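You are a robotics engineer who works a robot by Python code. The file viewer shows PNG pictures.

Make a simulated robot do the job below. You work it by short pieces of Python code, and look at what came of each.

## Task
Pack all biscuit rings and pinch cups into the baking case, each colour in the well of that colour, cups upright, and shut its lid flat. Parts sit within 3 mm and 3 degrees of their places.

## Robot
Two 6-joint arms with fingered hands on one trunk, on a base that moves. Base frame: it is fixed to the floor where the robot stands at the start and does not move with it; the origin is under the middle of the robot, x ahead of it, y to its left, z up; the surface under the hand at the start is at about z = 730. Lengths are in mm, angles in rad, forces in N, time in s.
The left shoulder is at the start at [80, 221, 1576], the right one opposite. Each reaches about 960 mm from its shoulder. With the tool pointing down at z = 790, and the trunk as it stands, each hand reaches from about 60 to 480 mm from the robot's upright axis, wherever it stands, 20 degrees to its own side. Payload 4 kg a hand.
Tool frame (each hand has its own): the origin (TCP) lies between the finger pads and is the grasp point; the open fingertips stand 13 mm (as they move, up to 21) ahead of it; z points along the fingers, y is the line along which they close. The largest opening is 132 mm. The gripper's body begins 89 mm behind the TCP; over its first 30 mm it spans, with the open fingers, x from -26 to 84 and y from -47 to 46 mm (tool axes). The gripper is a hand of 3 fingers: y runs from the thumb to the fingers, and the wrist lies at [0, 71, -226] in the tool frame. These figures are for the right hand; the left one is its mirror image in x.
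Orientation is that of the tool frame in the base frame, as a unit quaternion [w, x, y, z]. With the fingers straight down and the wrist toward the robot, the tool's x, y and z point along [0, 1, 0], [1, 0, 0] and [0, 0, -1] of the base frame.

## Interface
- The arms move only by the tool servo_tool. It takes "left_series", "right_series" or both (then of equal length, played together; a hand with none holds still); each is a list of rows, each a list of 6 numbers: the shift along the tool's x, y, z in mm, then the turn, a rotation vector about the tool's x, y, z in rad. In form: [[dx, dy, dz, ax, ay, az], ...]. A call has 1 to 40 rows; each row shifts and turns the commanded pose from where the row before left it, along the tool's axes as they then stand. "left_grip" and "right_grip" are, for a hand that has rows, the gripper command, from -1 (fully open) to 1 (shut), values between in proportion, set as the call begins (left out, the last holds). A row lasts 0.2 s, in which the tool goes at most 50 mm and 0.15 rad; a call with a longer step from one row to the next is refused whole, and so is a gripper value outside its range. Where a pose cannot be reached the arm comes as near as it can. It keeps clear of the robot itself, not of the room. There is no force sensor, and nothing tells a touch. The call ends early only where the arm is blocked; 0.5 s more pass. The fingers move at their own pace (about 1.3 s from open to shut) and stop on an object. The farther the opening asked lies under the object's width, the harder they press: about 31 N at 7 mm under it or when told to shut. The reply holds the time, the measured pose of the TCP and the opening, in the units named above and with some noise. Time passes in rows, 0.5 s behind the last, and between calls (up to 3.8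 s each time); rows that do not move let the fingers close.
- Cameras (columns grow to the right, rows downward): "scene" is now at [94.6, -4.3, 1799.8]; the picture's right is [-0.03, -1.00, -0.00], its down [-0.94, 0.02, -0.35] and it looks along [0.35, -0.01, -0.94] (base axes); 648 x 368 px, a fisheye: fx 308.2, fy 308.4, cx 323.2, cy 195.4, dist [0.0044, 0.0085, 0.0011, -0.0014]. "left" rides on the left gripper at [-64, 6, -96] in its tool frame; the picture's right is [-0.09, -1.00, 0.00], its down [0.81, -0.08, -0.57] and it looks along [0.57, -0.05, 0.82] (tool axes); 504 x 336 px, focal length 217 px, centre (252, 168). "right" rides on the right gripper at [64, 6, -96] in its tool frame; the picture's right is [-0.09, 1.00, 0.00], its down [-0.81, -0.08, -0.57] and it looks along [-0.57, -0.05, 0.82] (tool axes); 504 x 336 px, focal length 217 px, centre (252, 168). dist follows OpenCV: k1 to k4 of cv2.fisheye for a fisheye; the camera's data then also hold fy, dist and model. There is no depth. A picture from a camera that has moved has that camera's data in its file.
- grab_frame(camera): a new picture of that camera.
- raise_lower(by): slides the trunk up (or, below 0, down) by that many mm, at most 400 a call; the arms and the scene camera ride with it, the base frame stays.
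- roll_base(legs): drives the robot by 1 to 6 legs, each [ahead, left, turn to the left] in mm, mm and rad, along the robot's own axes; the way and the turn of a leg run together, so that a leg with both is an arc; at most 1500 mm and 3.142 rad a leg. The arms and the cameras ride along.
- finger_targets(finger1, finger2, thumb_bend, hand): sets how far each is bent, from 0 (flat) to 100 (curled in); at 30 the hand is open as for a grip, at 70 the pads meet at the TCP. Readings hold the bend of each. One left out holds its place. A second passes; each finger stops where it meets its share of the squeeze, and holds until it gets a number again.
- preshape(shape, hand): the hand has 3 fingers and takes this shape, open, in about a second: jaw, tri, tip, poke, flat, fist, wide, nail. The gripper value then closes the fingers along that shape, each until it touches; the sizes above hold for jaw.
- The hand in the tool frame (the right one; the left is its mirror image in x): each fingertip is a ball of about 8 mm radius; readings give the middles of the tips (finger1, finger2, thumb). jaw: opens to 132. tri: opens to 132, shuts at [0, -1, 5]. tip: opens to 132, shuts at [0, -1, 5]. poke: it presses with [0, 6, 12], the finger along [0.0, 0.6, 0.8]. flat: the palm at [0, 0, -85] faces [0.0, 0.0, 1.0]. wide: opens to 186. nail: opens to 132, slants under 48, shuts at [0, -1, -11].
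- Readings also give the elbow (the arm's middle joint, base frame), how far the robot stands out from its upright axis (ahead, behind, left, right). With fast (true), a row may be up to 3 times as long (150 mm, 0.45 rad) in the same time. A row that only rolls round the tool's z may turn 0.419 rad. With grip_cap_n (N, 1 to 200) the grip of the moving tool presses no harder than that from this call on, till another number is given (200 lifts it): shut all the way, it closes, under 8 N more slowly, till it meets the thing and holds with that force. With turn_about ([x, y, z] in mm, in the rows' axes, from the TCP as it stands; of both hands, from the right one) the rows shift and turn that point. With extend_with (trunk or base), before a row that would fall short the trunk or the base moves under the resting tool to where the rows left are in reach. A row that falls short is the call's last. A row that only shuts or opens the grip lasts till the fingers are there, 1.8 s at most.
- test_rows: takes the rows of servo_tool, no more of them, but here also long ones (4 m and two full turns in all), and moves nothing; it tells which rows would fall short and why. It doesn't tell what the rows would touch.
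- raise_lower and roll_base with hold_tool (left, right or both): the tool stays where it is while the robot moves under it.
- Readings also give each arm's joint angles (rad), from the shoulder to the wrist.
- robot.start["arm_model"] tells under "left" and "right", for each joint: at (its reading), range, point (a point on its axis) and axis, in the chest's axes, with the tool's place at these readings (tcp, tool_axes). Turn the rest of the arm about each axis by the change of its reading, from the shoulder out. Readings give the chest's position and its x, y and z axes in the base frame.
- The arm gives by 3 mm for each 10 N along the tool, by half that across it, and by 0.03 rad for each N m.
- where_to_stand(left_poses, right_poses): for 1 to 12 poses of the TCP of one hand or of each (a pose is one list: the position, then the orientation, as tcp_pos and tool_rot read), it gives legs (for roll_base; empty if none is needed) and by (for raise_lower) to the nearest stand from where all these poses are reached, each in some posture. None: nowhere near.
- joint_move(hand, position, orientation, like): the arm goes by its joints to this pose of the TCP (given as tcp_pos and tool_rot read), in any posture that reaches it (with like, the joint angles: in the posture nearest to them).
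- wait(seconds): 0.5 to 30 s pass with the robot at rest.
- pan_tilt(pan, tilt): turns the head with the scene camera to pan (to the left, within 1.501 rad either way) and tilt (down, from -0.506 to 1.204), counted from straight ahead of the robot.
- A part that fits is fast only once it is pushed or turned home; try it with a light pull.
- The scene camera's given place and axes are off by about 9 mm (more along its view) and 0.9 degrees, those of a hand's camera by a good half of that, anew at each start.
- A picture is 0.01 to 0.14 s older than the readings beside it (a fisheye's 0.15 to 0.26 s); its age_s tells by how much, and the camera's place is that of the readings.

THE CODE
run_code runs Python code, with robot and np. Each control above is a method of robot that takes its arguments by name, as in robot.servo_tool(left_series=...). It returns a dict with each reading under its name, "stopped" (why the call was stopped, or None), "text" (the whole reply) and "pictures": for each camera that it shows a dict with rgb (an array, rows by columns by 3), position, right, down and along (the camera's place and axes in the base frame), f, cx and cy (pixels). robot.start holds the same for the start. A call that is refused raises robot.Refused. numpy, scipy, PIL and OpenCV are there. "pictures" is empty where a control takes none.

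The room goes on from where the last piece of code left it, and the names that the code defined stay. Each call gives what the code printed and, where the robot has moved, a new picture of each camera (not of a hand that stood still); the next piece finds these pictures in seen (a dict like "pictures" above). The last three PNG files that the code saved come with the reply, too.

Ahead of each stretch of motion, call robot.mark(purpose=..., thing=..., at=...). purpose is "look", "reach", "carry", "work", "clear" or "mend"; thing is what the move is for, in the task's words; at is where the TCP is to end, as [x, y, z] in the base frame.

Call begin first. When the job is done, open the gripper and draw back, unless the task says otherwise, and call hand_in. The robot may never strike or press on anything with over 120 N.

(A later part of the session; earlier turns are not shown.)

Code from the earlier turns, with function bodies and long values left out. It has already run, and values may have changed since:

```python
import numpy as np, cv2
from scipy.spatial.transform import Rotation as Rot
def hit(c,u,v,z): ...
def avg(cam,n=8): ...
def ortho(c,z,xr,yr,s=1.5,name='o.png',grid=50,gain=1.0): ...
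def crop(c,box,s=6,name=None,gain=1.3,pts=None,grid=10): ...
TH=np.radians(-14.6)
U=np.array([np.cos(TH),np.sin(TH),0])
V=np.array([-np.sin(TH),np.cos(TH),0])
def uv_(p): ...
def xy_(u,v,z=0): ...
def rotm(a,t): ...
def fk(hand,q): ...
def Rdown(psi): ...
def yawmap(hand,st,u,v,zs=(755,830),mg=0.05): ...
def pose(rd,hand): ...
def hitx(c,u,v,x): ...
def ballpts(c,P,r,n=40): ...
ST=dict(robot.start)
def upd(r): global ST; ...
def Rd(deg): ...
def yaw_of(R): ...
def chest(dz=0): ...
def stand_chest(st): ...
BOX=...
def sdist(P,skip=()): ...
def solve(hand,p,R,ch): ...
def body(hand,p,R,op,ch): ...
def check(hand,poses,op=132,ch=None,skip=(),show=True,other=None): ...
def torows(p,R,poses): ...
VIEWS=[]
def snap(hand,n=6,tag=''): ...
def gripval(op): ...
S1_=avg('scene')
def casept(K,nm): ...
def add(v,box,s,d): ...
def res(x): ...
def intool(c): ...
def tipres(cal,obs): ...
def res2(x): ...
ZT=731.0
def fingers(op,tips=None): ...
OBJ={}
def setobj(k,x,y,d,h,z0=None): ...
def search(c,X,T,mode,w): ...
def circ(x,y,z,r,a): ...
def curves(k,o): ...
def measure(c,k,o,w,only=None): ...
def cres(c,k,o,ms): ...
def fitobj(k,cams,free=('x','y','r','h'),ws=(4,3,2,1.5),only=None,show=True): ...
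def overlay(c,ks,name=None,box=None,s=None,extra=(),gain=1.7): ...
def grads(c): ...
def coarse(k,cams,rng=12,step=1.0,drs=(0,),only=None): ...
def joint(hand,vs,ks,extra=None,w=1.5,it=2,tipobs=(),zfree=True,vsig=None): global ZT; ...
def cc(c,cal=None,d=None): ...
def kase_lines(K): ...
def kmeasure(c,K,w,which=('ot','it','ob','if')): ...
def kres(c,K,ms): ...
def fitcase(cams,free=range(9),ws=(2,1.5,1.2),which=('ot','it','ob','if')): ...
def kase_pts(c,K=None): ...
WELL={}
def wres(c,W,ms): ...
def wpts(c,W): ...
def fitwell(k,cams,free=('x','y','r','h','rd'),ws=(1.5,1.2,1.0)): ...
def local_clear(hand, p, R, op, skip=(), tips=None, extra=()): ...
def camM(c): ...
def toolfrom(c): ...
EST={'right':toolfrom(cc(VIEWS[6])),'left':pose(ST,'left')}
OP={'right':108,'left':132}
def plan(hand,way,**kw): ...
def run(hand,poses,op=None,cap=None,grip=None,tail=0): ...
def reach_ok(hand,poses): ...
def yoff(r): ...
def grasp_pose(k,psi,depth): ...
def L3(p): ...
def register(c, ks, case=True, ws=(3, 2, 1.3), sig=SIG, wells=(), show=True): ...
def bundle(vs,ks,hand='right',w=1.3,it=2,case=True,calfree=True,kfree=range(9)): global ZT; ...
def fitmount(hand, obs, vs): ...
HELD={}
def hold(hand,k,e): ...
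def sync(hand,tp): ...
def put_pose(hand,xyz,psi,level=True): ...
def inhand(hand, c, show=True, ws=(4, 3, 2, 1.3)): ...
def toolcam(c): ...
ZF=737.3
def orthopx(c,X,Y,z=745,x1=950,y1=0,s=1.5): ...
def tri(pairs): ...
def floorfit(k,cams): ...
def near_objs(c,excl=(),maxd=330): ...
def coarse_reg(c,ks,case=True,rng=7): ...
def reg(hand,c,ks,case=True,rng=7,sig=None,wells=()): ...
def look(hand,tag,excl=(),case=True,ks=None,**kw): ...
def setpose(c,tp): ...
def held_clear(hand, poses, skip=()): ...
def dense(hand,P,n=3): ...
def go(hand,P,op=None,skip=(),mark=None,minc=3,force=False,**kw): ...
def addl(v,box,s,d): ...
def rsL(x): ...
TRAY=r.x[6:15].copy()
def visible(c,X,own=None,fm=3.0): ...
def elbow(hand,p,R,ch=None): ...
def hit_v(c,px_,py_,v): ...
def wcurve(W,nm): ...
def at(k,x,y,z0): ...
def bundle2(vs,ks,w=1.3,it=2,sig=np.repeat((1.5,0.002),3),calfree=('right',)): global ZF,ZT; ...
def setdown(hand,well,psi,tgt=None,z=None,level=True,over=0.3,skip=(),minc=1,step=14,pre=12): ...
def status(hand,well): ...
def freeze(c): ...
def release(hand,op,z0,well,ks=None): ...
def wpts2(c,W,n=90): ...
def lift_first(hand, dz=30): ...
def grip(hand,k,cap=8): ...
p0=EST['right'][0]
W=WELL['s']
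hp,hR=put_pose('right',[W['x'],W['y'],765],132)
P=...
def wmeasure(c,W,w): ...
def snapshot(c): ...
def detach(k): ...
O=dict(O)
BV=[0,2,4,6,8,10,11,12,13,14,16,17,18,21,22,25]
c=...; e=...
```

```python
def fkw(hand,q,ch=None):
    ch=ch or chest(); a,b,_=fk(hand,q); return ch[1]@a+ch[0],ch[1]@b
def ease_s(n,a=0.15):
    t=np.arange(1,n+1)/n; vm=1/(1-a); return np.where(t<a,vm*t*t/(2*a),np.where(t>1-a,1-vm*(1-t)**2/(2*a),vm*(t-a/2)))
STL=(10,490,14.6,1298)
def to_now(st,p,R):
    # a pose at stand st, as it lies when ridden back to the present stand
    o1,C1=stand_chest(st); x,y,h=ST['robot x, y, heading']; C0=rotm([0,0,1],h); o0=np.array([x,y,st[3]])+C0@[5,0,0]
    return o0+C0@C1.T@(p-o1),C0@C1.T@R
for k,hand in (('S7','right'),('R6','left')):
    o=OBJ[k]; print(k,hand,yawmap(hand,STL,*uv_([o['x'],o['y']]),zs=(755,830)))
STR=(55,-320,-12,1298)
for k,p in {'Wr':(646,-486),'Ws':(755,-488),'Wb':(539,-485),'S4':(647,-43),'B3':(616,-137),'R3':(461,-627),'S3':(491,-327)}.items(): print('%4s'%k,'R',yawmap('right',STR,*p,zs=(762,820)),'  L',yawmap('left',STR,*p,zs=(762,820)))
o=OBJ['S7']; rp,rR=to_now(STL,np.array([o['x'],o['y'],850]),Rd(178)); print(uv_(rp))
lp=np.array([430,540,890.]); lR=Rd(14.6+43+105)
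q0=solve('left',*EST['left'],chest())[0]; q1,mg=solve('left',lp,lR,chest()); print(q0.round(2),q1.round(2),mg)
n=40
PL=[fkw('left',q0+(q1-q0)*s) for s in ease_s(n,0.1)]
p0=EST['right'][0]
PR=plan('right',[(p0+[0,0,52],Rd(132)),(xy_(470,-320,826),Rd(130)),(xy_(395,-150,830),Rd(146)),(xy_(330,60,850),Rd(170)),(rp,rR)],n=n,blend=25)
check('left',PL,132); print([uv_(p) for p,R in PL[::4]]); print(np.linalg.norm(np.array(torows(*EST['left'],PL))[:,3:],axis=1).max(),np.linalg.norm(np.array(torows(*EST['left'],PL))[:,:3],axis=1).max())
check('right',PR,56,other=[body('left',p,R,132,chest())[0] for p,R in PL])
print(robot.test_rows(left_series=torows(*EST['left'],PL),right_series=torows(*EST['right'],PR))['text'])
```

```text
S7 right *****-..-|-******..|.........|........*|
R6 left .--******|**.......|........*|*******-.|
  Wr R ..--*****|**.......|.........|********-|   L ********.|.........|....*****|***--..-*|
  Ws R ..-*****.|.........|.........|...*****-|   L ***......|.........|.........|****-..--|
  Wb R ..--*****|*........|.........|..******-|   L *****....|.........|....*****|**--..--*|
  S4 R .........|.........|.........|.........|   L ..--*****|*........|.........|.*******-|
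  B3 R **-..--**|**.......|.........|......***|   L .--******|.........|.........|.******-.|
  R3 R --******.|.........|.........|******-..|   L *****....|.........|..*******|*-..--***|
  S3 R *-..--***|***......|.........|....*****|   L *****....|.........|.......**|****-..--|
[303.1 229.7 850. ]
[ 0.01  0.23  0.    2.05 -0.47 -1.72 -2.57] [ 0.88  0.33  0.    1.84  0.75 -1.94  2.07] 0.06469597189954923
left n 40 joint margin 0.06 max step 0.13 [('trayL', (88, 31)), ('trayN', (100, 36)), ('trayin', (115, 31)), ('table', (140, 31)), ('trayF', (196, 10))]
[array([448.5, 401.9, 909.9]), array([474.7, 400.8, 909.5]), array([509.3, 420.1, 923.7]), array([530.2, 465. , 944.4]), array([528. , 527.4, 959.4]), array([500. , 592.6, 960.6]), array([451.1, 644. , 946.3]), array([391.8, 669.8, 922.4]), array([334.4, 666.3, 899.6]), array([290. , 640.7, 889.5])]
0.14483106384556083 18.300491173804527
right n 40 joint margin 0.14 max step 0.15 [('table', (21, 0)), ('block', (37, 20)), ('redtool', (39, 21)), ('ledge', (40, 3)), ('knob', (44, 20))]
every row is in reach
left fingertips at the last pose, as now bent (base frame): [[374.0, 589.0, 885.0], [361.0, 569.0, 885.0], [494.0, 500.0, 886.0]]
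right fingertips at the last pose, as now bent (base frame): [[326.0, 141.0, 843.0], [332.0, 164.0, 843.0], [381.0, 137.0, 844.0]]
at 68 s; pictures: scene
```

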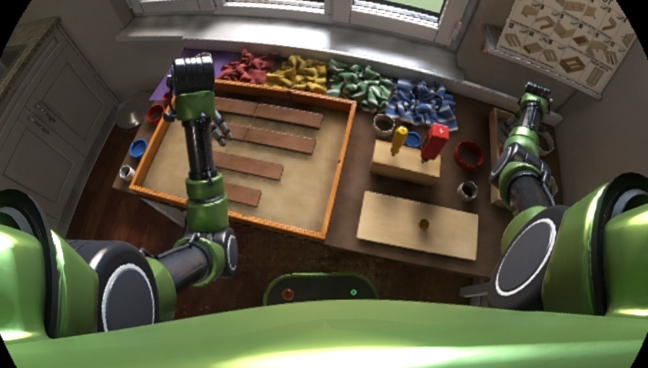

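```python
def run2(PR,PL,opR=None,opL=None):
    kw=dict(right_series=torows(*EST['right'],PR),left_series=torows(*EST['left'],PL))
    if opR is not None: kw['right_grip']=gripval(opR); OP['right']=opR
    if opL is not None: kw['left_grip']=gripval(opL); OP['left']=opL
    r=upd(robot.servo_tool(**kw))
    for hand,P in (('right',PR),('left',PL)):
        EST[hand]=P[-1]; p,R=pose(ST,hand); print(hand,'t %.1f'%ST['clock'],'at',uv_(p),'yaw %.1f'%yaw_of(R),'read-plan',(p-EST[hand][0]).round(1),Rot.from_matrix(R@EST[hand][1].T).as_rotvec().round(3),'op',ST[hand+'_opening'],'chest z',ST['chest position'][2]); sync(hand,EST[hand])
def stand_now():
    x,y,h=ST['robot x, y, heading']; return (*uv_([x,y]),round(float(np.degrees(h-TH)),1),ST['chest position'][2])
def leg_to(st,frm=None):
    s0=frm or stand_now(); h0=TH+np.radians(s0[2]); dh=np.radians(st[2]-s0[2]); d=rotm([0,0,1],-h0)@(xy_(st[0],st[1])-xy_(s0[0],s0[1]))
    if abs(dh)>1e-4: d=rotm([0,0,1],-dh/2)@d*(dh/2)/np.sin(dh/2)
    return [float(d[0]),float(d[1]),float(dh)]
def drive(*sts):
    legs=[]; f=None
    for st in sts: legs.append(leg_to(st,f)); f=st
    r=upd(robot.roll_base(legs=legs)); print('legs',np.round(legs,2),'-> stand',stand_now(),'t',ST['clock'])
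    for hand in ('right','left'): EST[hand]=pose(ST,hand); sync(hand,EST[hand]); print(hand,uv_(EST[hand][0]),'yaw %.1f'%yaw_of(EST[hand][1]))
    return r
o=OBJ['S7']; robot.mark(purpose='reach',thing='second steel biscuit ring',at=L3([o['x'],o['y'],755]))
run2(PR,PL,56,46)
Sx=avg('scene'); crop(Sx,(0,0,648,368),2,'c2.png',gain=1.8,grid=20)
print(ST['stands out'])
```

```text
right t 77.1 at [307.5 229.9 846.8] yaw 177.6 read-plan [ 4.3 -0.8 -3.2] [ 0.002  0.001 -0.009] op 55.4 chest z 1298.0
left t 77.1 at [281.1 631.1 890.2] yaw 162.7 read-plan [ 1.2 -0.   0.2] [0.001 0.003 0.001] op 45.7 chest z 1298.0
[496.0, 290.0, 642.0, 316.0]
at 77 s; pictures: scene, right, left, c2.png
```

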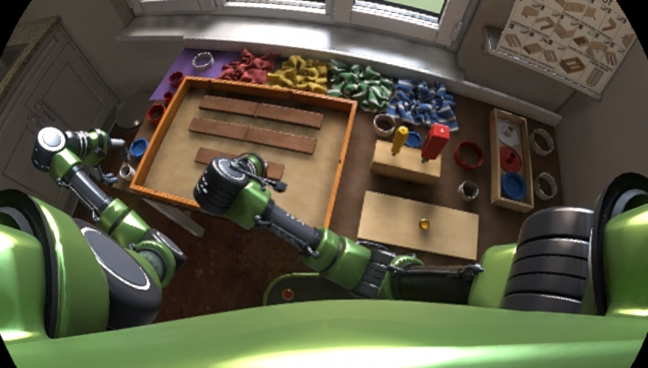

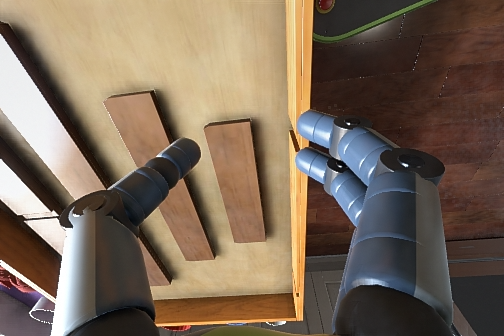

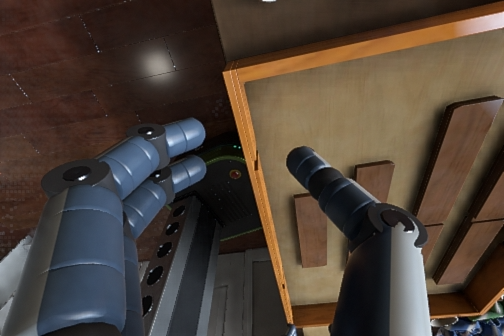

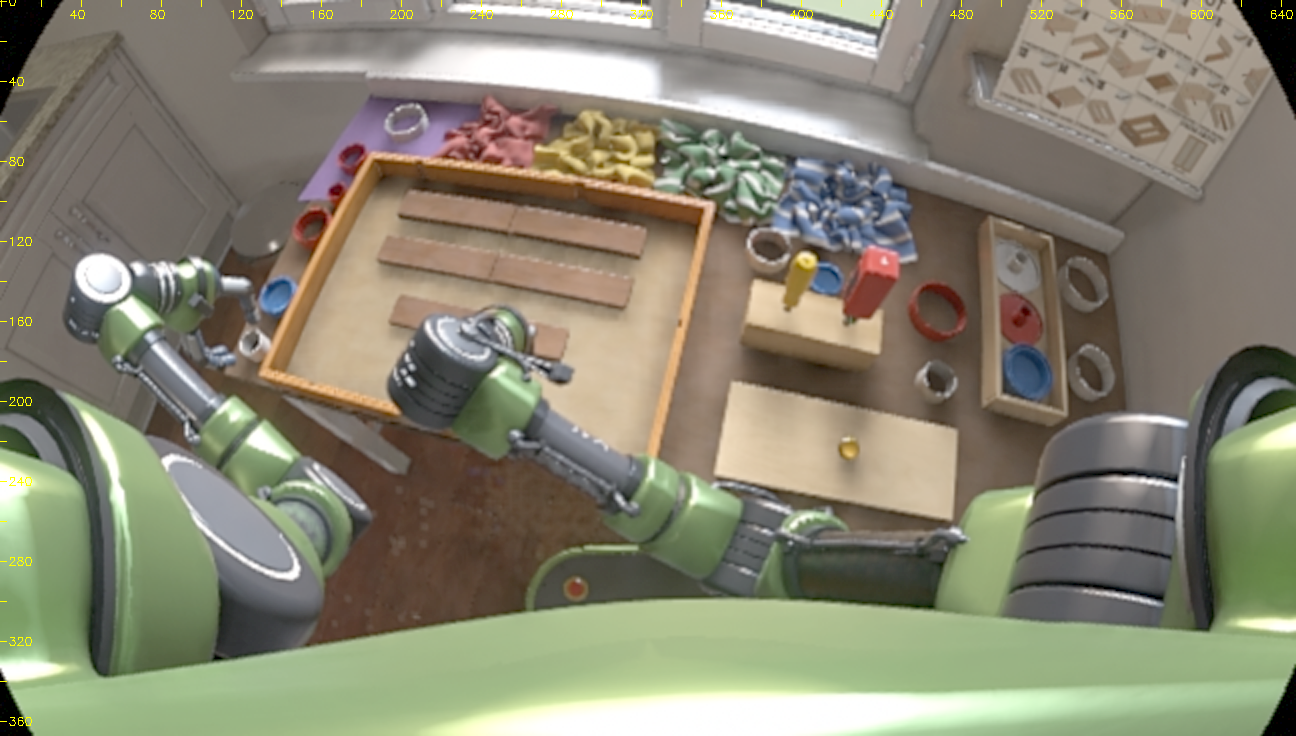

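```python
s=cc(Sx)
for q in ((199,236),(204,233),(203,229)): print('leg foot',uv_(hit(s,*q,0)))
# height of the base's top from the two trunk heights
for nm,a,b in (('red button',(293.5,297),(287,293.5)),('green lamp',(347,295.3),(353,292)),('front',(320,279),(320,272.5))):
    X,er=tri([(cc(S1_),a),(s,b)]); print(nm,X.round(0),er)
print([hit(s,*q,200).round(0) for q in ((263,302),(270,284),(290,273),(320,272))])
snap('left',tag='left park2'); snap('right',tag='right travel')
drive(STL)
```

```text
leg foot [279.5 738.7   0. ]
leg foot [302.7 715.8   0. ]
leg foot [322.1 728.9   0. ]
red button [140. 119. 445.] [0.2, 0.3]
green lamp [ 145. -122.  343.] [0.1, 0.1]
front [232.   2. 283.] [0.1, 0.1]
[array([115., 249., 200.]), array([194., 218., 200.]), array([242., 131., 200.]), array([244.,   2., 200.])]
view 27 left left park2 tcp [281.1 631.1 890.2] yaw 162.7 tilt [-0.0027  0.0008] op 45.7 cam in tool [-63.4   5.9 -95.9]
view 28 right right travel tcp [307.5 229.9 846.8] yaw 177.6 tilt [-0.0012  0.0016] op 55.4 cam in tool [ 63.2   6.4 -97.7]
legs [[132.93 471.72  -0.  ]] -> stand (np.float64(12.8), np.float64(486.5), 14.6, 1297.3) t 80.9
right [318.6 715.3 847.9] yaw 177.6
left [ 292.6 1115.   890. ] yaw 162.6
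at 81 s; pictures: scene, right, left
```

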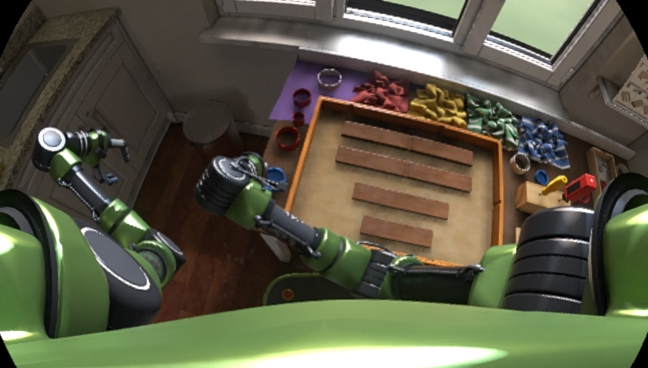

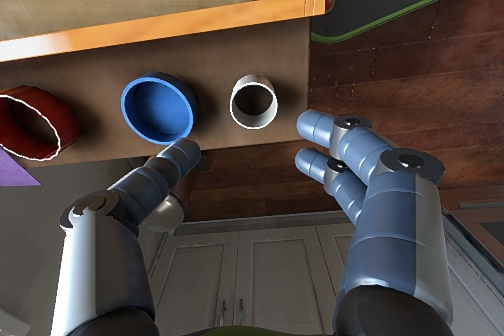

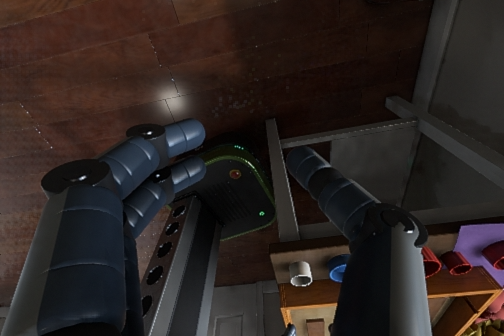

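```python
c=snap('right',tag='S7 hover'); e=cc(c); EST['right']=toolfrom(e)
cl_=snap('left',tag='left station'); el=cc(cl_); EST['left']=toolfrom(el); Sl=avg('scene'); sl=cc(Sl)
setobj('R7',OBJ['R7']['x'],OBJ['R7']['y'],70,30); OBJ['R7'].update(z0=ZT,t=1.6); OBJ['B4']['h']=22.5
for k in ('S7','B4','R7'):
    OBJ[k]['z0']=ZT; coarse(k,[e],14,1,(-1.5,0,1.5)); fitobj(k,[e],free=('x','y','r')+(('h',) if k=='B4' else ()),ws=(2.5,1.8,1.3))
for q in ((100,42),(200,31),(300,20)): print('tray wall foot?',uv_(hit(e,*q,ZT)))
overlay(e,['S7','B4','R7'],'c0.png',(0,0,380,220),4,extra=[kase_pts(e,TRAY)])
for k in ('R6','R5','S6'): OBJ[k]['z0']=ZT
ortho(sl,760,(650,1050),(330,680),3.5,'o1.png',gain=1.4)
```

```text
view 29 right S7 hover tcp [318.6 715.3 847.9] yaw 177.6 tilt [0.0004 0.0028] op 55.4 cam in tool [ 64.    6.4 -97.7]
view 30 left left station tcp [ 292.6 1115.   890. ] yaw 162.6 tilt [-0.0027  0.0008] op 45.7 cam in tool [-64.6   5.8 -97.2]
S7 xy 487.3 619.1 uv [315.5 721.9] d 43.3 h 30.0 z0 729.6 t 1.6 n 90 med 0.10
B4 xy 577.3 593.0 uv [409.2 719.4] d 67.5 h 22.1 z0 729.6 t 3.0 n 150 med 0.21
R7 xy 709.0 554.5 uv [546.3 715.3] d 70.6 h 30.0 z0 729.6 t 1.6 n 82 med 0.20
tray wall foot? [445.8 655.6 729.6]
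tray wall foot? [354.3 659.3 729.6]
tray wall foot? [267.6 662.8 729.6]
at 81 s; pictures: c0.png, o1.png
```

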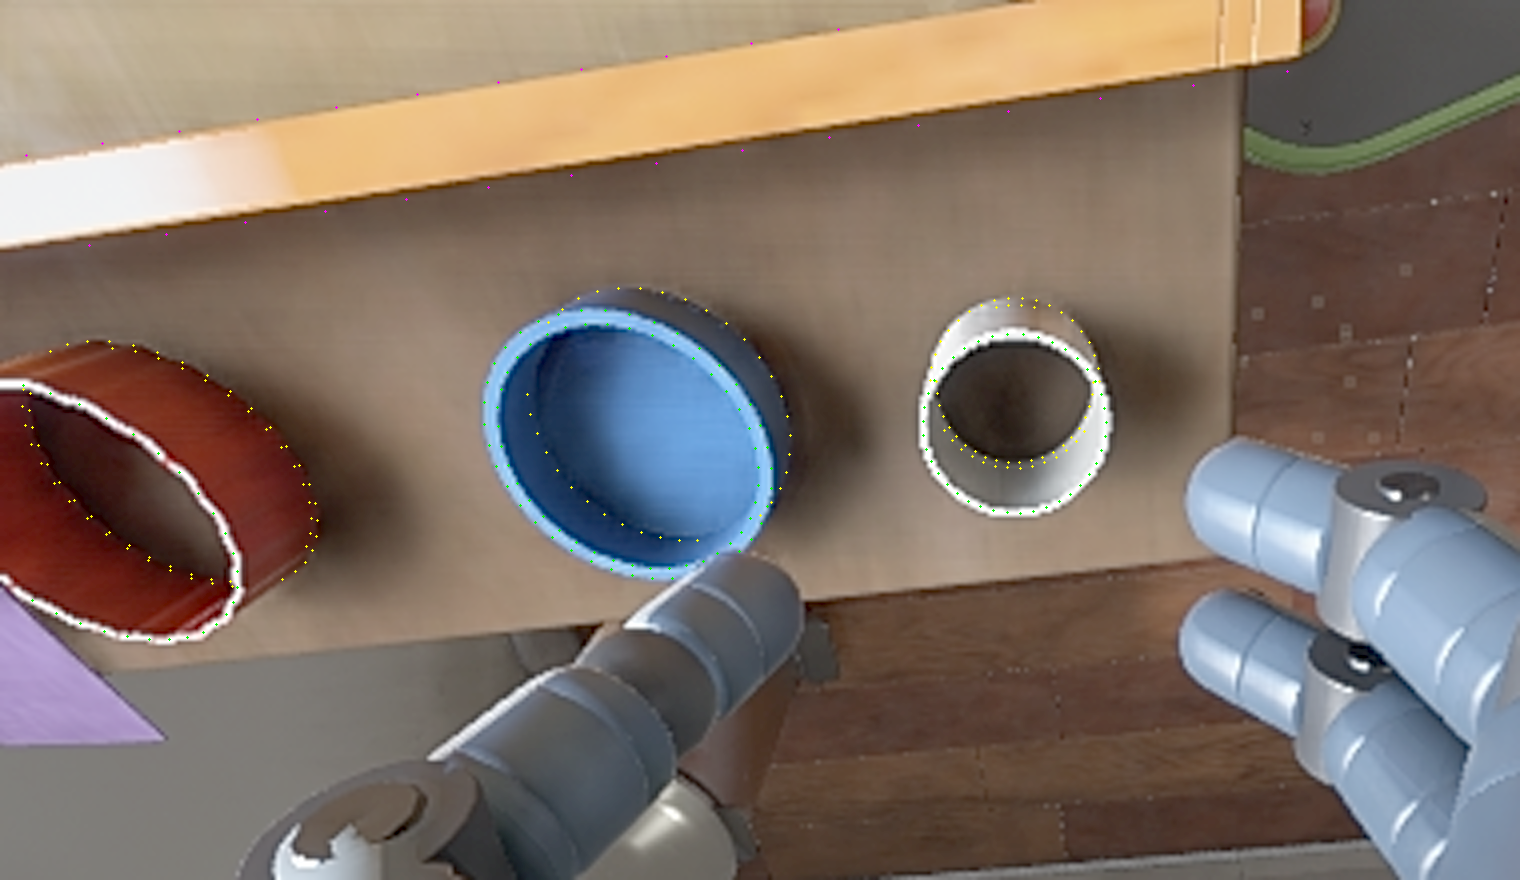

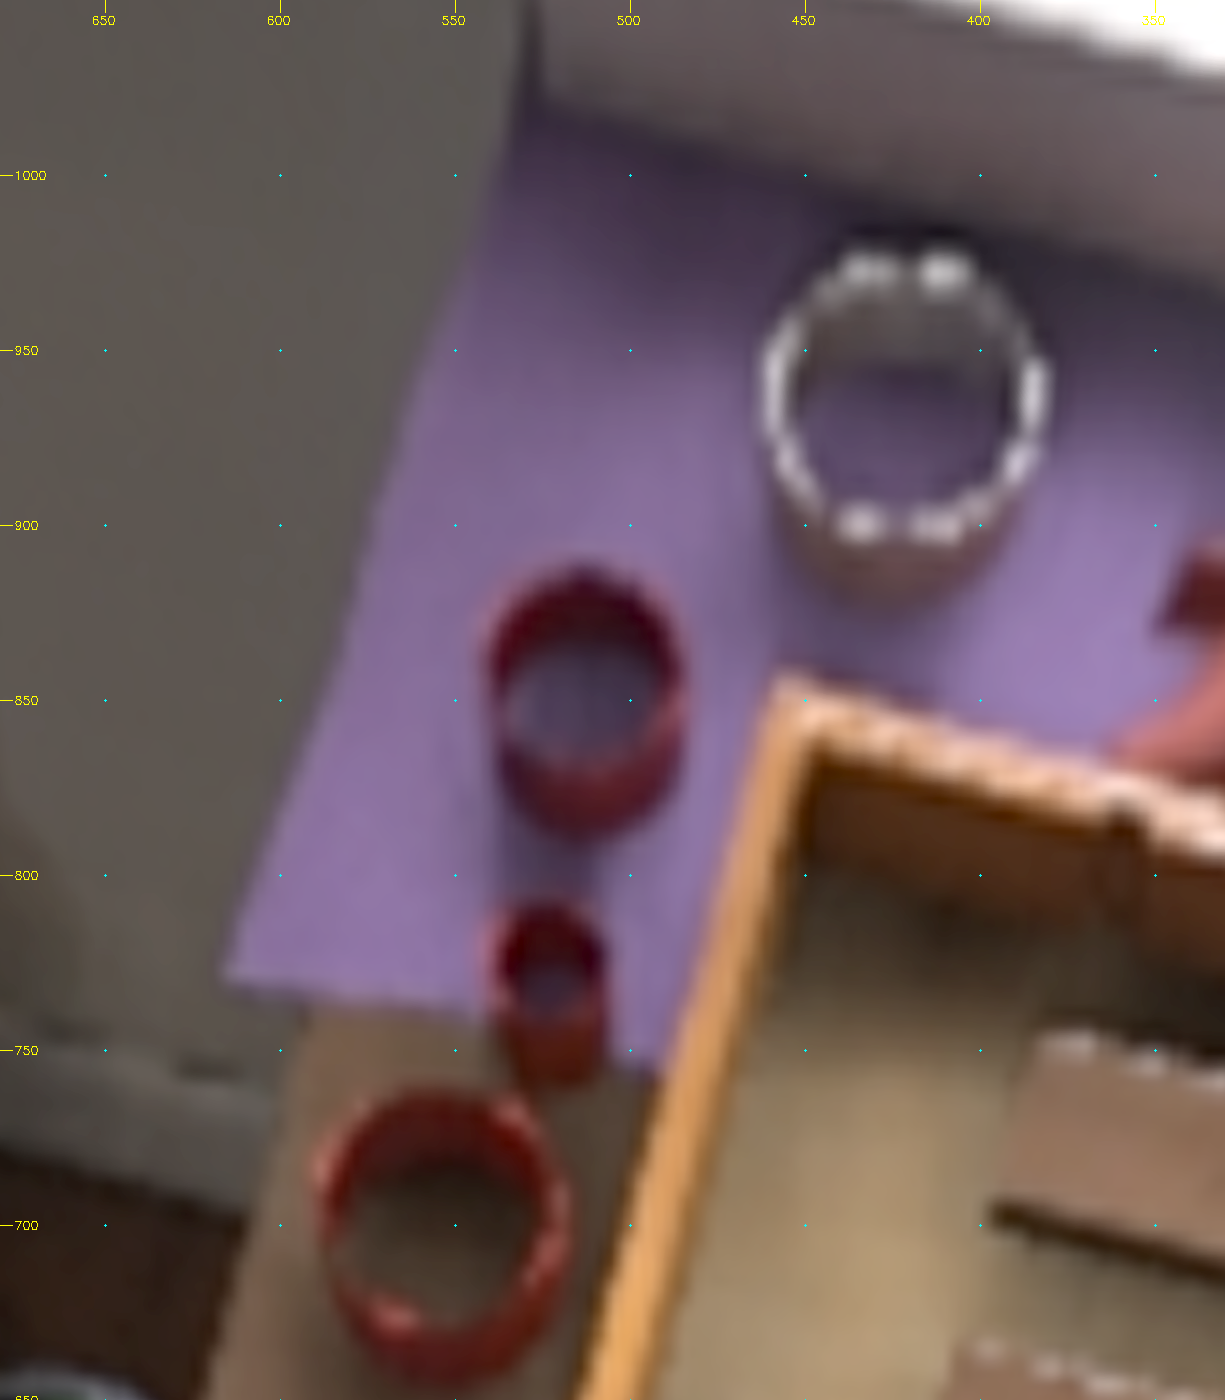

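```python
for k,(x,y) in {'R6':(780,523),'R5':(866,513),'S6':(944,421.5)}.items(): OBJ[k].update(x=x,y=y)
OBJ['R6']['r']=18.6; OBJ['R5']['r']=29.6
for k in ('R7','B4'): OBJ[k]['good']=True
snapshot(VIEWS[29])
gp,gR=grasp_pose('S7',178,10)
P=plan('right',[(gp+[0,0,45],gR),(gp,gR)],step=26,blend=15)
if go('right',P,skip=('S7',),minc=2):
    c,e=grip('right','S7')
    overlay(e,['S7'],'c0.png',(140,50,400,250),5)
```

```text
right n 6 joint margin 0.19 max step 0.05 [('table', (12, 5)), ('trayL', (41, 5)), ('trayN', (41, 5)), ('trayin', (46, 5)), ('other', (86, 2))]
   finger clearance ('B4', 10.0) held clearance (99,)
every row is in reach
right t 82.5 at [318.2 722.  752.7] yaw 178.0 read-plan [ 1.9 -0.3 -1.9] [-0.002  0.003  0.   ] op 55.4 chest z 1297.2
right t 84.1 at [318.3 722.  752.9] yaw 178.0 read-plan [ 2.  -0.3 -1.7] [-0.001  0.002  0.   ] op 36.7 chest z 1297.2
   tips [[11.6, 25.1, 4.7], [-11.8, 26.1, 5.1], [-0.1, -26.9, 4.3]]
view 31 right S7 gripped tcp [318.3 722.  752.9] yaw 178.0 tilt [-0.0016 -0.0012] op 36.7 cam in tool [ 64.    6.4 -96.7]
S7 xy 487.8 619.0 uv [316. 722.] d 43.3 h 30.0 z0 731.6 t 1.6 n 155 med 0.31
held S7 bottom in tool [-0.1  0.2 23. ] axis [-0. -0. -1.]
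at 84 s; pictures: scene, right, c0.png
```

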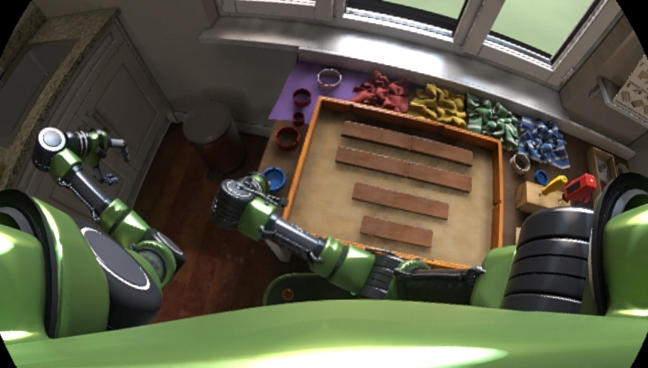

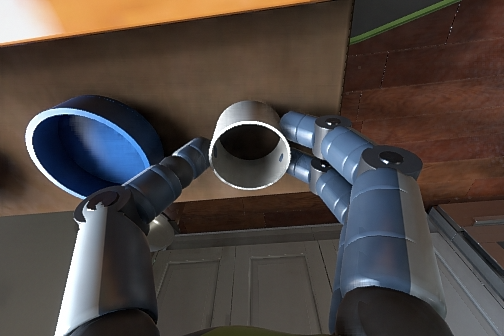

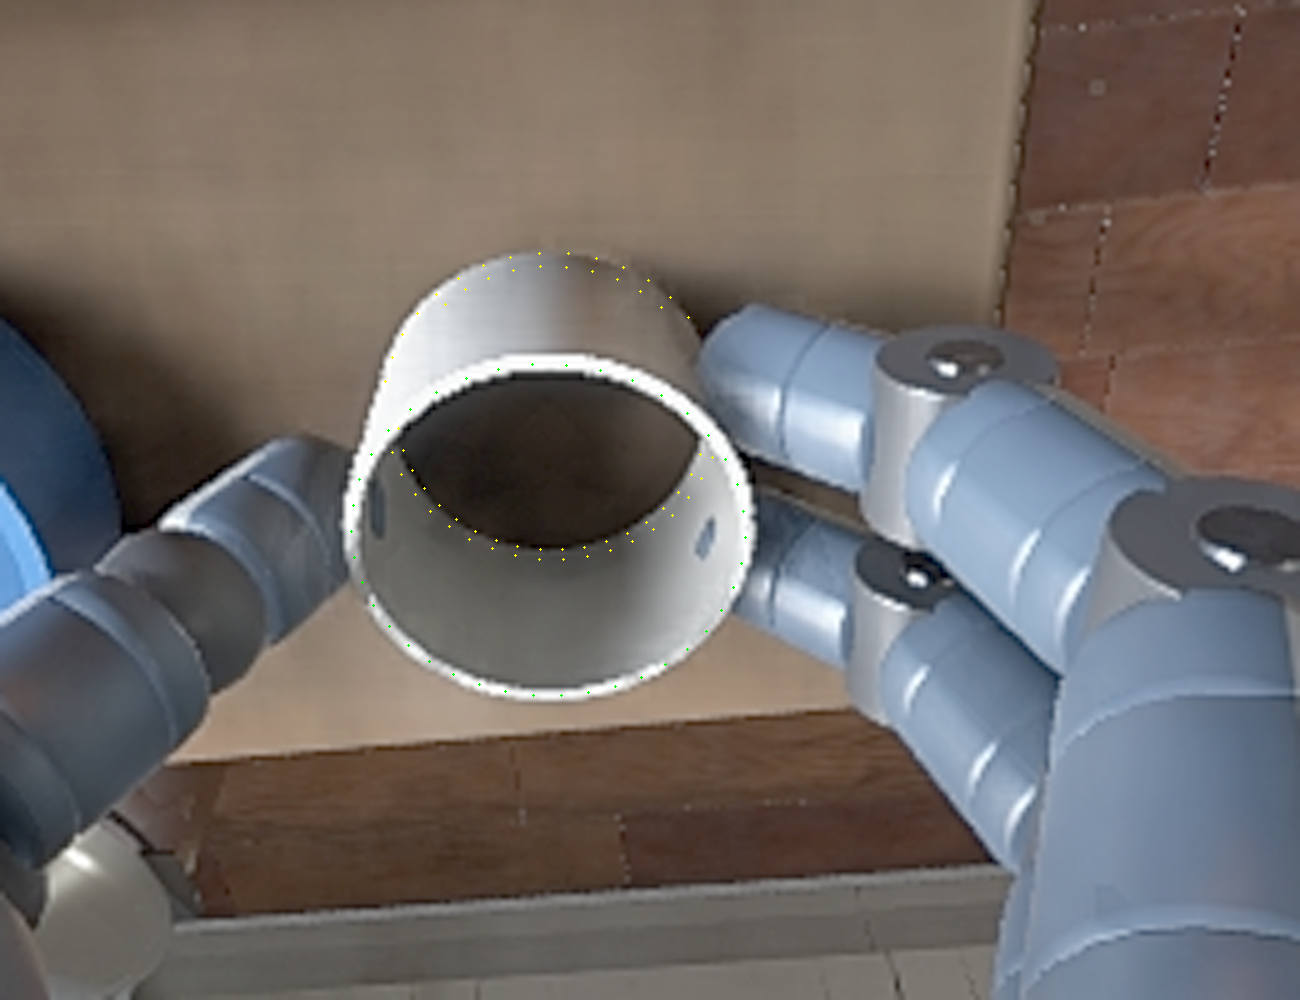

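```python
def rframe(x,y,z,psi,st=None):
    st=st or stand_now(); h=TH+np.radians(st[2]); C=rotm([0,0,1],h); return xy_(st[0],st[1])+C@[x,y,0]+[0,0,z],Rdown(h+np.radians(psi))
def check_drive(sts,poses=None):
    poses=poses or EST; s0=stand_now(); o0,C0=stand_chest(s0); seq=[]; f=s0
    for st in sts:
        a,l,dh=leg_to(st,f); h0=TH+np.radians(f[2]); p=xy_(f[0],f[1]); N=24
        for i in range(N):
            p=p+rotm([0,0,1],h0+dh*(i+.5)/N)@np.array([a,l,0])/N; seq.append((p@U,p@V,f[2]+np.degrees(dh)*(i+1)/N,s0[3]))
        f=st
    for hand in ('right','left'):
        S=body(hand,*poses[hand],OP[hand]+4,(o0,C0))[0]
        if hand in HELD: b=poses[hand][0]+poses[hand][1]@HELD[hand]['b']; o=OBJ[HELD[hand]['k']]; S=np.vstack([S,np.c_[circ(*b,o['r'],np.linspace(0,6.28,12)),np.full(12,1.)]])
        best={}
        for st in seq:
            o1,C1=stand_chest(st); Pw=(S[:,:3]-o0)@C0@C1.T+o1
            for k,d in sdist(Pw).items(): best[k]=min(best.get(k,1e9),round((d-S[:,3]).min()))
        print('drive',hand,sorted(best.items(),key=lambda t:t[1])[:4])
    print('base u max',round(max(s[0] for s in seq)))
def pair(wR,wL,step=42,blend=22,delayL=0,delayR=0):
    a=plan('right',wR,step=step,blend=blend); b=plan('left',wL,step=step,blend=blend); n=max(len(a)+delayR,len(b)+delayL)
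    a=[EST['right']]*delayR+plan('right',wR,n=n-delayR,blend=blend); b=[EST['left']]*delayL+plan('left',wL,n=n-delayL,blend=blend); return a,b
def check2(PR,PL,opR=None,opL=None,skip=()):
    ok=True; ops={'right':max(opR or 0,OP['right']),'left':max(opL or 0,OP['left'])}; hk=tuple(H['k'] for H in HELD.values())
    for hand,P,oth,Q in (('right',PR,'left',PL),('left',PL,'right',PR)):
        mm,near=check(hand,P,ops[hand],other=[body(oth,p,R,ops[oth],chest())[0] for p,R in Q])
        fc=min([local_clear(hand,p,R,ops[hand],tuple(skip)+hk)[0] for p,R in dense(hand,P)],key=lambda t:t[1]); hc=held_clear(hand,dense(hand,P),skip) if hand in HELD else (99,)
        print('   finger clearance',fc,'held',hc); ok&=fc[1]>2 and hc[0]>2 and near[0][1][0]>2
    t=robot.test_rows(left_series=torows(*EST['left'],PL),right_series=torows(*EST['right'],PR))['text'].split('\n')[0]; print(t); return ok and t.startswith('every')
print([(ps,local_clear('left',*grasp_pose('R6',ps,8),46,('R6',))[:2]) for ps in (130,140,150,160,170)])
gp,gR=grasp_pose('R6',150,8); p0=EST['right'][0]
RT=rframe(358,-135,848,130); LT=rframe(320,420,850,150)
PR,PL=pair([(p0+[0,0,85],Rd(178)),(rframe(355,20,848,147)),RT],[(xy_(470,960,880),Rd(158)),(gp+[0,0,75]+V*25,Rd(151)),(gp+[0,0,48],gR)],delayL=1)
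ok=check2(PR,PL)
MID=(30,80,1.3,1298); check_drive([MID,STR],{'right':RT,'left':LT}); print(solve('left',*LT,chest()),elbow('left',*LT))
```

```text
[(130, [('trayL', -4.5), ('R7', 0.5)]), (140, [('R7', -3.2), ('trayL', 1.1)]), (150, [('R7', -4.8), ('trayL', 7.9)]), (160, [('R7', -4.4), ('R5', 14.9)]), (170, [('R7', -1.9), ('R5', 10.1)])]
right n 19 joint margin 0.07 max step 0.06 [('table', (15, 0)), ('trayL', (41, 0)), ('trayN', (41, 0)), ('trayin', (46, 0)), ('other', (69, 4))]
   finger clearance ('B4', 14.6) held (34.1, 'trayL', 20)
left n 19 joint margin 0.06 max step 0.09 [('trayL', (22, 18)), ('trayF', (30, 18)), ('trayin', (46, 18)), ('table', (62, 18)), ('other', (69, 4))]
   finger clearance ('trayL', 21.6) held (99,)
every row is in reach
drive right [('trayR', 39), ('redtool', 49), ('knob', 52), ('yeltool', 58)]
drive left [('yeltool', 38), ('block', 52), ('trayR', 52), ('trayL', 52)]
base u max 57
(array([ 0.90525854, -0.13234141,  0.        ,  2.28448986,  0.74084593, -1.92154727,  2.0615012 ]), np.float64(0.08558272915670084)) (array([  69.,  213., -377.]), array([ 0.91, -0.13,  2.28,  0.74, -1.92,  2.06]))
at 84 s; pictures: scene
```

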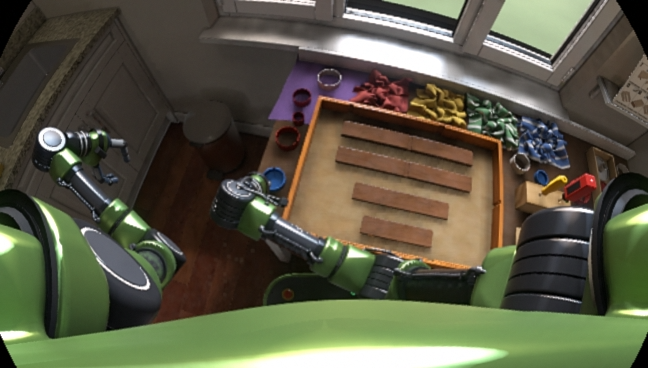

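```python
robot.mark(purpose='reach',thing='second red biscuit ring',at=L3(gp))
run2(PR,PL,None,42)
cl_=snap('left',tag='R6 hover'); el=cc(cl_); EST['left']=toolfrom(el)
for k in ('R6','R5','R7'): coarse(k,[el],8,0.8); fitobj(k,[el],free=('x','y','r'),ws=(2.5,2))
overlay(el,['R6','R5','R7','S6'],'c0.png',(0,0,504,336),3,extra=[kase_pts(el,TRAY)]+[(ballpts(toolcam(cl_),t,8),(255,0,0)) for t in cl_['tips']])
print('tool',uv_(EST['left'][0]))
```

```text
right t 89.2 at [396.5 446.8 846.5] yaw 144.7 read-plan [ 3.3 -0.2 -1.5] [0.004 0.001 0.002] op 36.6 chest z 1298.1
left t 89.2 at [625.  701.3 803.1] yaw 150.0 read-plan [ 0.9 -1.2 -1.5] [ 0.004  0.002 -0.   ] op 42.1 chest z 1298.1
view 32 left R6 hover tcp [625.  701.3 803.1] yaw 150.0 tilt [-0.0015  0.0037] op 42.1 cam in tool [-63.7   4.5 -95.4]
R6 xy 780.0 521.3 uv [623.4 701.1] d 37.3 h 30.0 z0 729.6 t 1.6 n 101 med 0.37
R5 xy 865.0 510.4 uv [708.4 711.9] d 59.6 h 30.0 z0 729.6 t 1.6 n 145 med 0.59
R7 xy 710.0 553.8 uv [547.4 714.8] d 70.7 h 30.0 z0 729.6 t 1.6 n 66 med 0.33
tool [625.6 702.  801.9]
at 89 s; pictures: scene, right, left, c0.png
```

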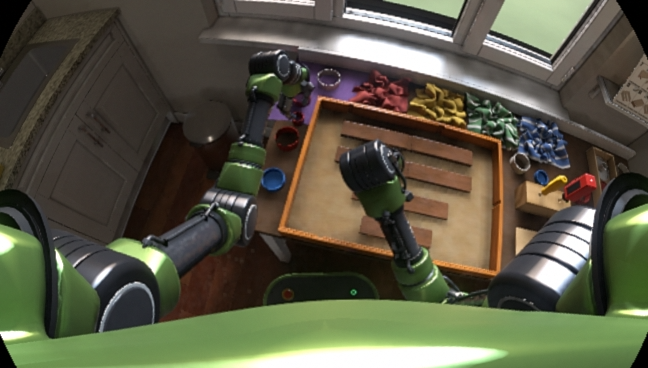

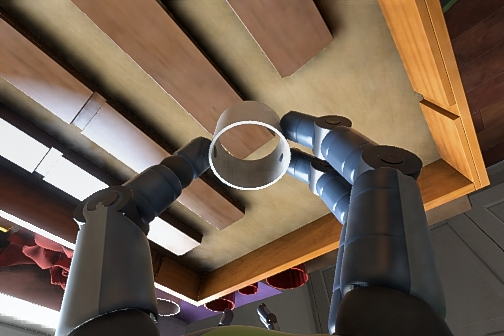

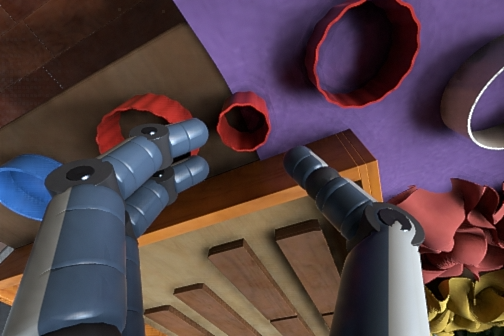

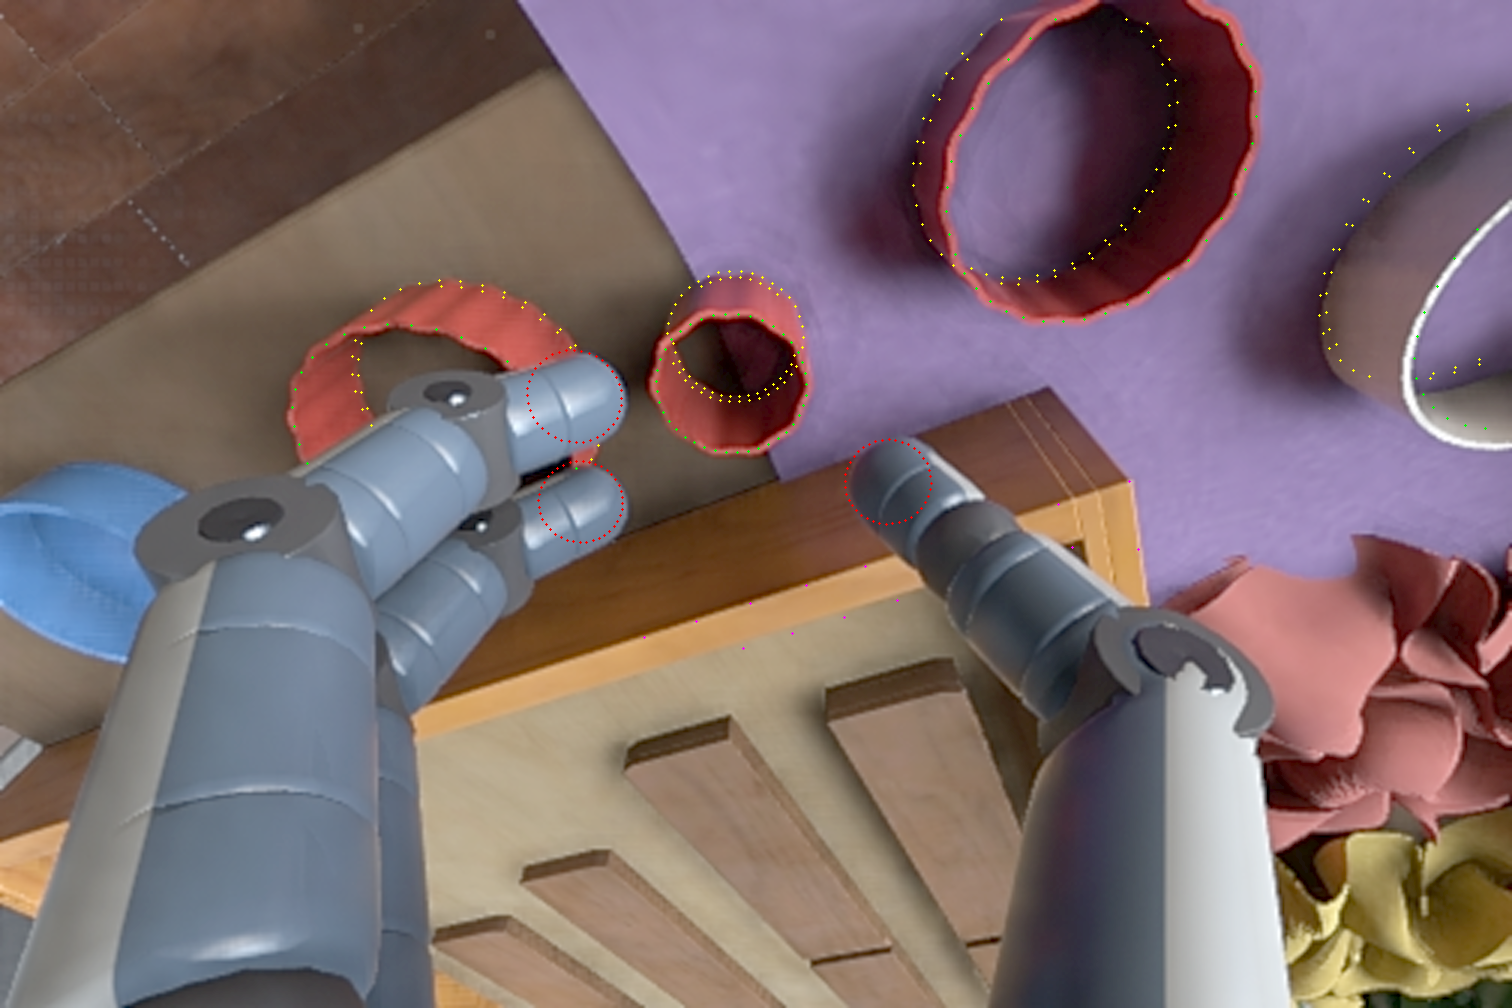

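```python
for q in ((777,481),(1045,388),(30,750)): print('wall foot',uv_(hit(el,q[0]/3-.5,q[1]/3-.5,ZT)))
vv=hit(el,777/3-.5,481/3-.5,ZT)@V; print('top',uv_(hit_v(el,700/3-.5,617/3-.5,vv)))
ct=toolcam(cl_); print('DJ',hitx(ct,450/3-.5,393/3-.5,-20.5).round(1),'MJ',hitx(ct,240/3-.5,521/3-.5,-21.5).round(1),cl_['tips'])
BOX['trayL']=(260,699,642,vv+0.5,730,783)
for dep in (4,6):
    print('depth',dep)
    for ps in (125,130,135,140,150,160,170,178):
        p,R=grasp_pose('R6',ps,dep); p=p-R[:,1]*0.5
        print(ps,local_clear('left',p,R,42,('R6',),tips=cl_['tips'])[:2],round(solve('left',p,R,chest())[1],2))
```

```text
wall foot [615.4 653.9 729.6]
wall foot [698.4 651.3 729.6]
wall foot [255.6 660.4 729.6]
top [592.  653.9 779.6]
DJ [-20.5  41.8 -14.2] MJ [-21.5  50.1 -47.1] [[-11.6  28.9   5. ]
 [ 11.6  29.3   5.4]
 [ -0.1 -29.4   3.5]]
depth 4
125 [('trayL', -0.6), ('R7', 4.4)] 0.68
130 [('trayL', 1.7), ('R7', 2.4)] 0.73
135 [('R7', 0.8), ('trayL', 4.4)] 0.76
140 [('R7', -0.3), ('trayL', 7.3)] 0.66
150 [('R7', -1.2), ('trayF', 11.2)] 0.47
160 [('R7', -0.8), ('R5', 15.6)] 0.26
170 [('R7', 1.3), ('R5', 11.4)] 0.04
178 [('R7', -0.3), ('R5', 9.4)] -0.14
depth 6
125 [('trayL', -1.2), ('R7', 3.6)] 0.69
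130 [('trayL', 1.2), ('R7', 1.5)] 0.73
135 [('R7', -0.3), ('trayL', 4.0)] 0.76
140 [('R7', -1.5), ('trayL', 7.0)] 0.67
150 [('R7', -2.7), ('trayF', 10.6)] 0.47
160 [('R7', -2.1), ('R5', 14.6)] 0.26
170 [('R7', 0.2), ('R5', 10.2)] 0.04
178 [('R7', -1.6), ('R5', 8.1)] -0.14
at 89 s; pictures: none, as the robot has not moved
```

```python
best=[]
for ps in range(126,142,2):
    for dx in (0,-1,-2,-3):
        for dy in (0,-1,-2):
            p,R=grasp_pose('R6',ps,5); p=p+R[:,0]*dx+R[:,1]*dy; lc=local_clear('left',p,R,42,(),tips=cl_['tips']); best.append((lc[0][1],ps,dx,dy,lc))
best.sort(key=lambda t:-t[0]); print(best[:3])
_,ps,dx,dy,_=best[0]
gp,gR=grasp_pose('R6',ps,5); gp=gp+gR[:,0]*dx+gR[:,1]*dy
P=plan('left',[(gp+[0,0,26],gR),(gp,gR)],step=14,astep=0.13,blend=4)
if go('left',P,skip=('R6',),minc=1.5):
    cl_=snap('left',tag='at R6'); el=reg('left',cl_,['R6','R5','R7'],case=False,rng=3); o=OBJ['R6']
    print('in tool',(EST['left'][1].T@(np.array([o['x'],o['y'],o['z0']])-EST['left'][0])).round(1))
    overlay(el,['R6','R5','R7'],'c0.png',(60,0,460,260),4)
```

```text
[(3.0, 130, -2, 0, [('trayL', 3.0), ('R7', 3.2), ('R6', 3.3)]), (3.0, 130, -3, 0, [('R6', 3.0), ('trayL', 3.7), ('R7', 4.0)]), (3.0, 132, -3, 0, [('R6', 3.0), ('R7', 3.1), ('trayL', 4.8)])]
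left n 7 joint margin 0.47 max step 0.11 [('trayL', (3, 6)), ('trayin', (10, 6)), ('trayF', (13, 6)), ('table', (17, 6)), ('trayN', (142, 0))]
   finger clearance ('R7', 3.0) held clearance (99,)
every row is in reach
left t 91.0 at [623.9 703.1 761.2] yaw 130.0 read-plan [-1.2  1.7  1.6] [0.005 0.003 0.001] op 42.1 chest z 1298.1
view 33 left at R6 tcp [623.9 703.1 761.2] yaw 130.0 tilt [-0.0033  0.0054] op 42.1 cam in tool [-64.5   5.2 -95.1]
registered [ 2.6881  2.0215  1.0069  0.0164 -0.0109 -0.0101] n 275 med 0.49
   tool [625.5 703.  759. ] minus reading [ 1.5 -0.5 -2.2] tilt [0.0043 0.0227]
in tool [ 3.2 -0.7 29.4]
at 91 s; pictures: scene, left, c0.png
```

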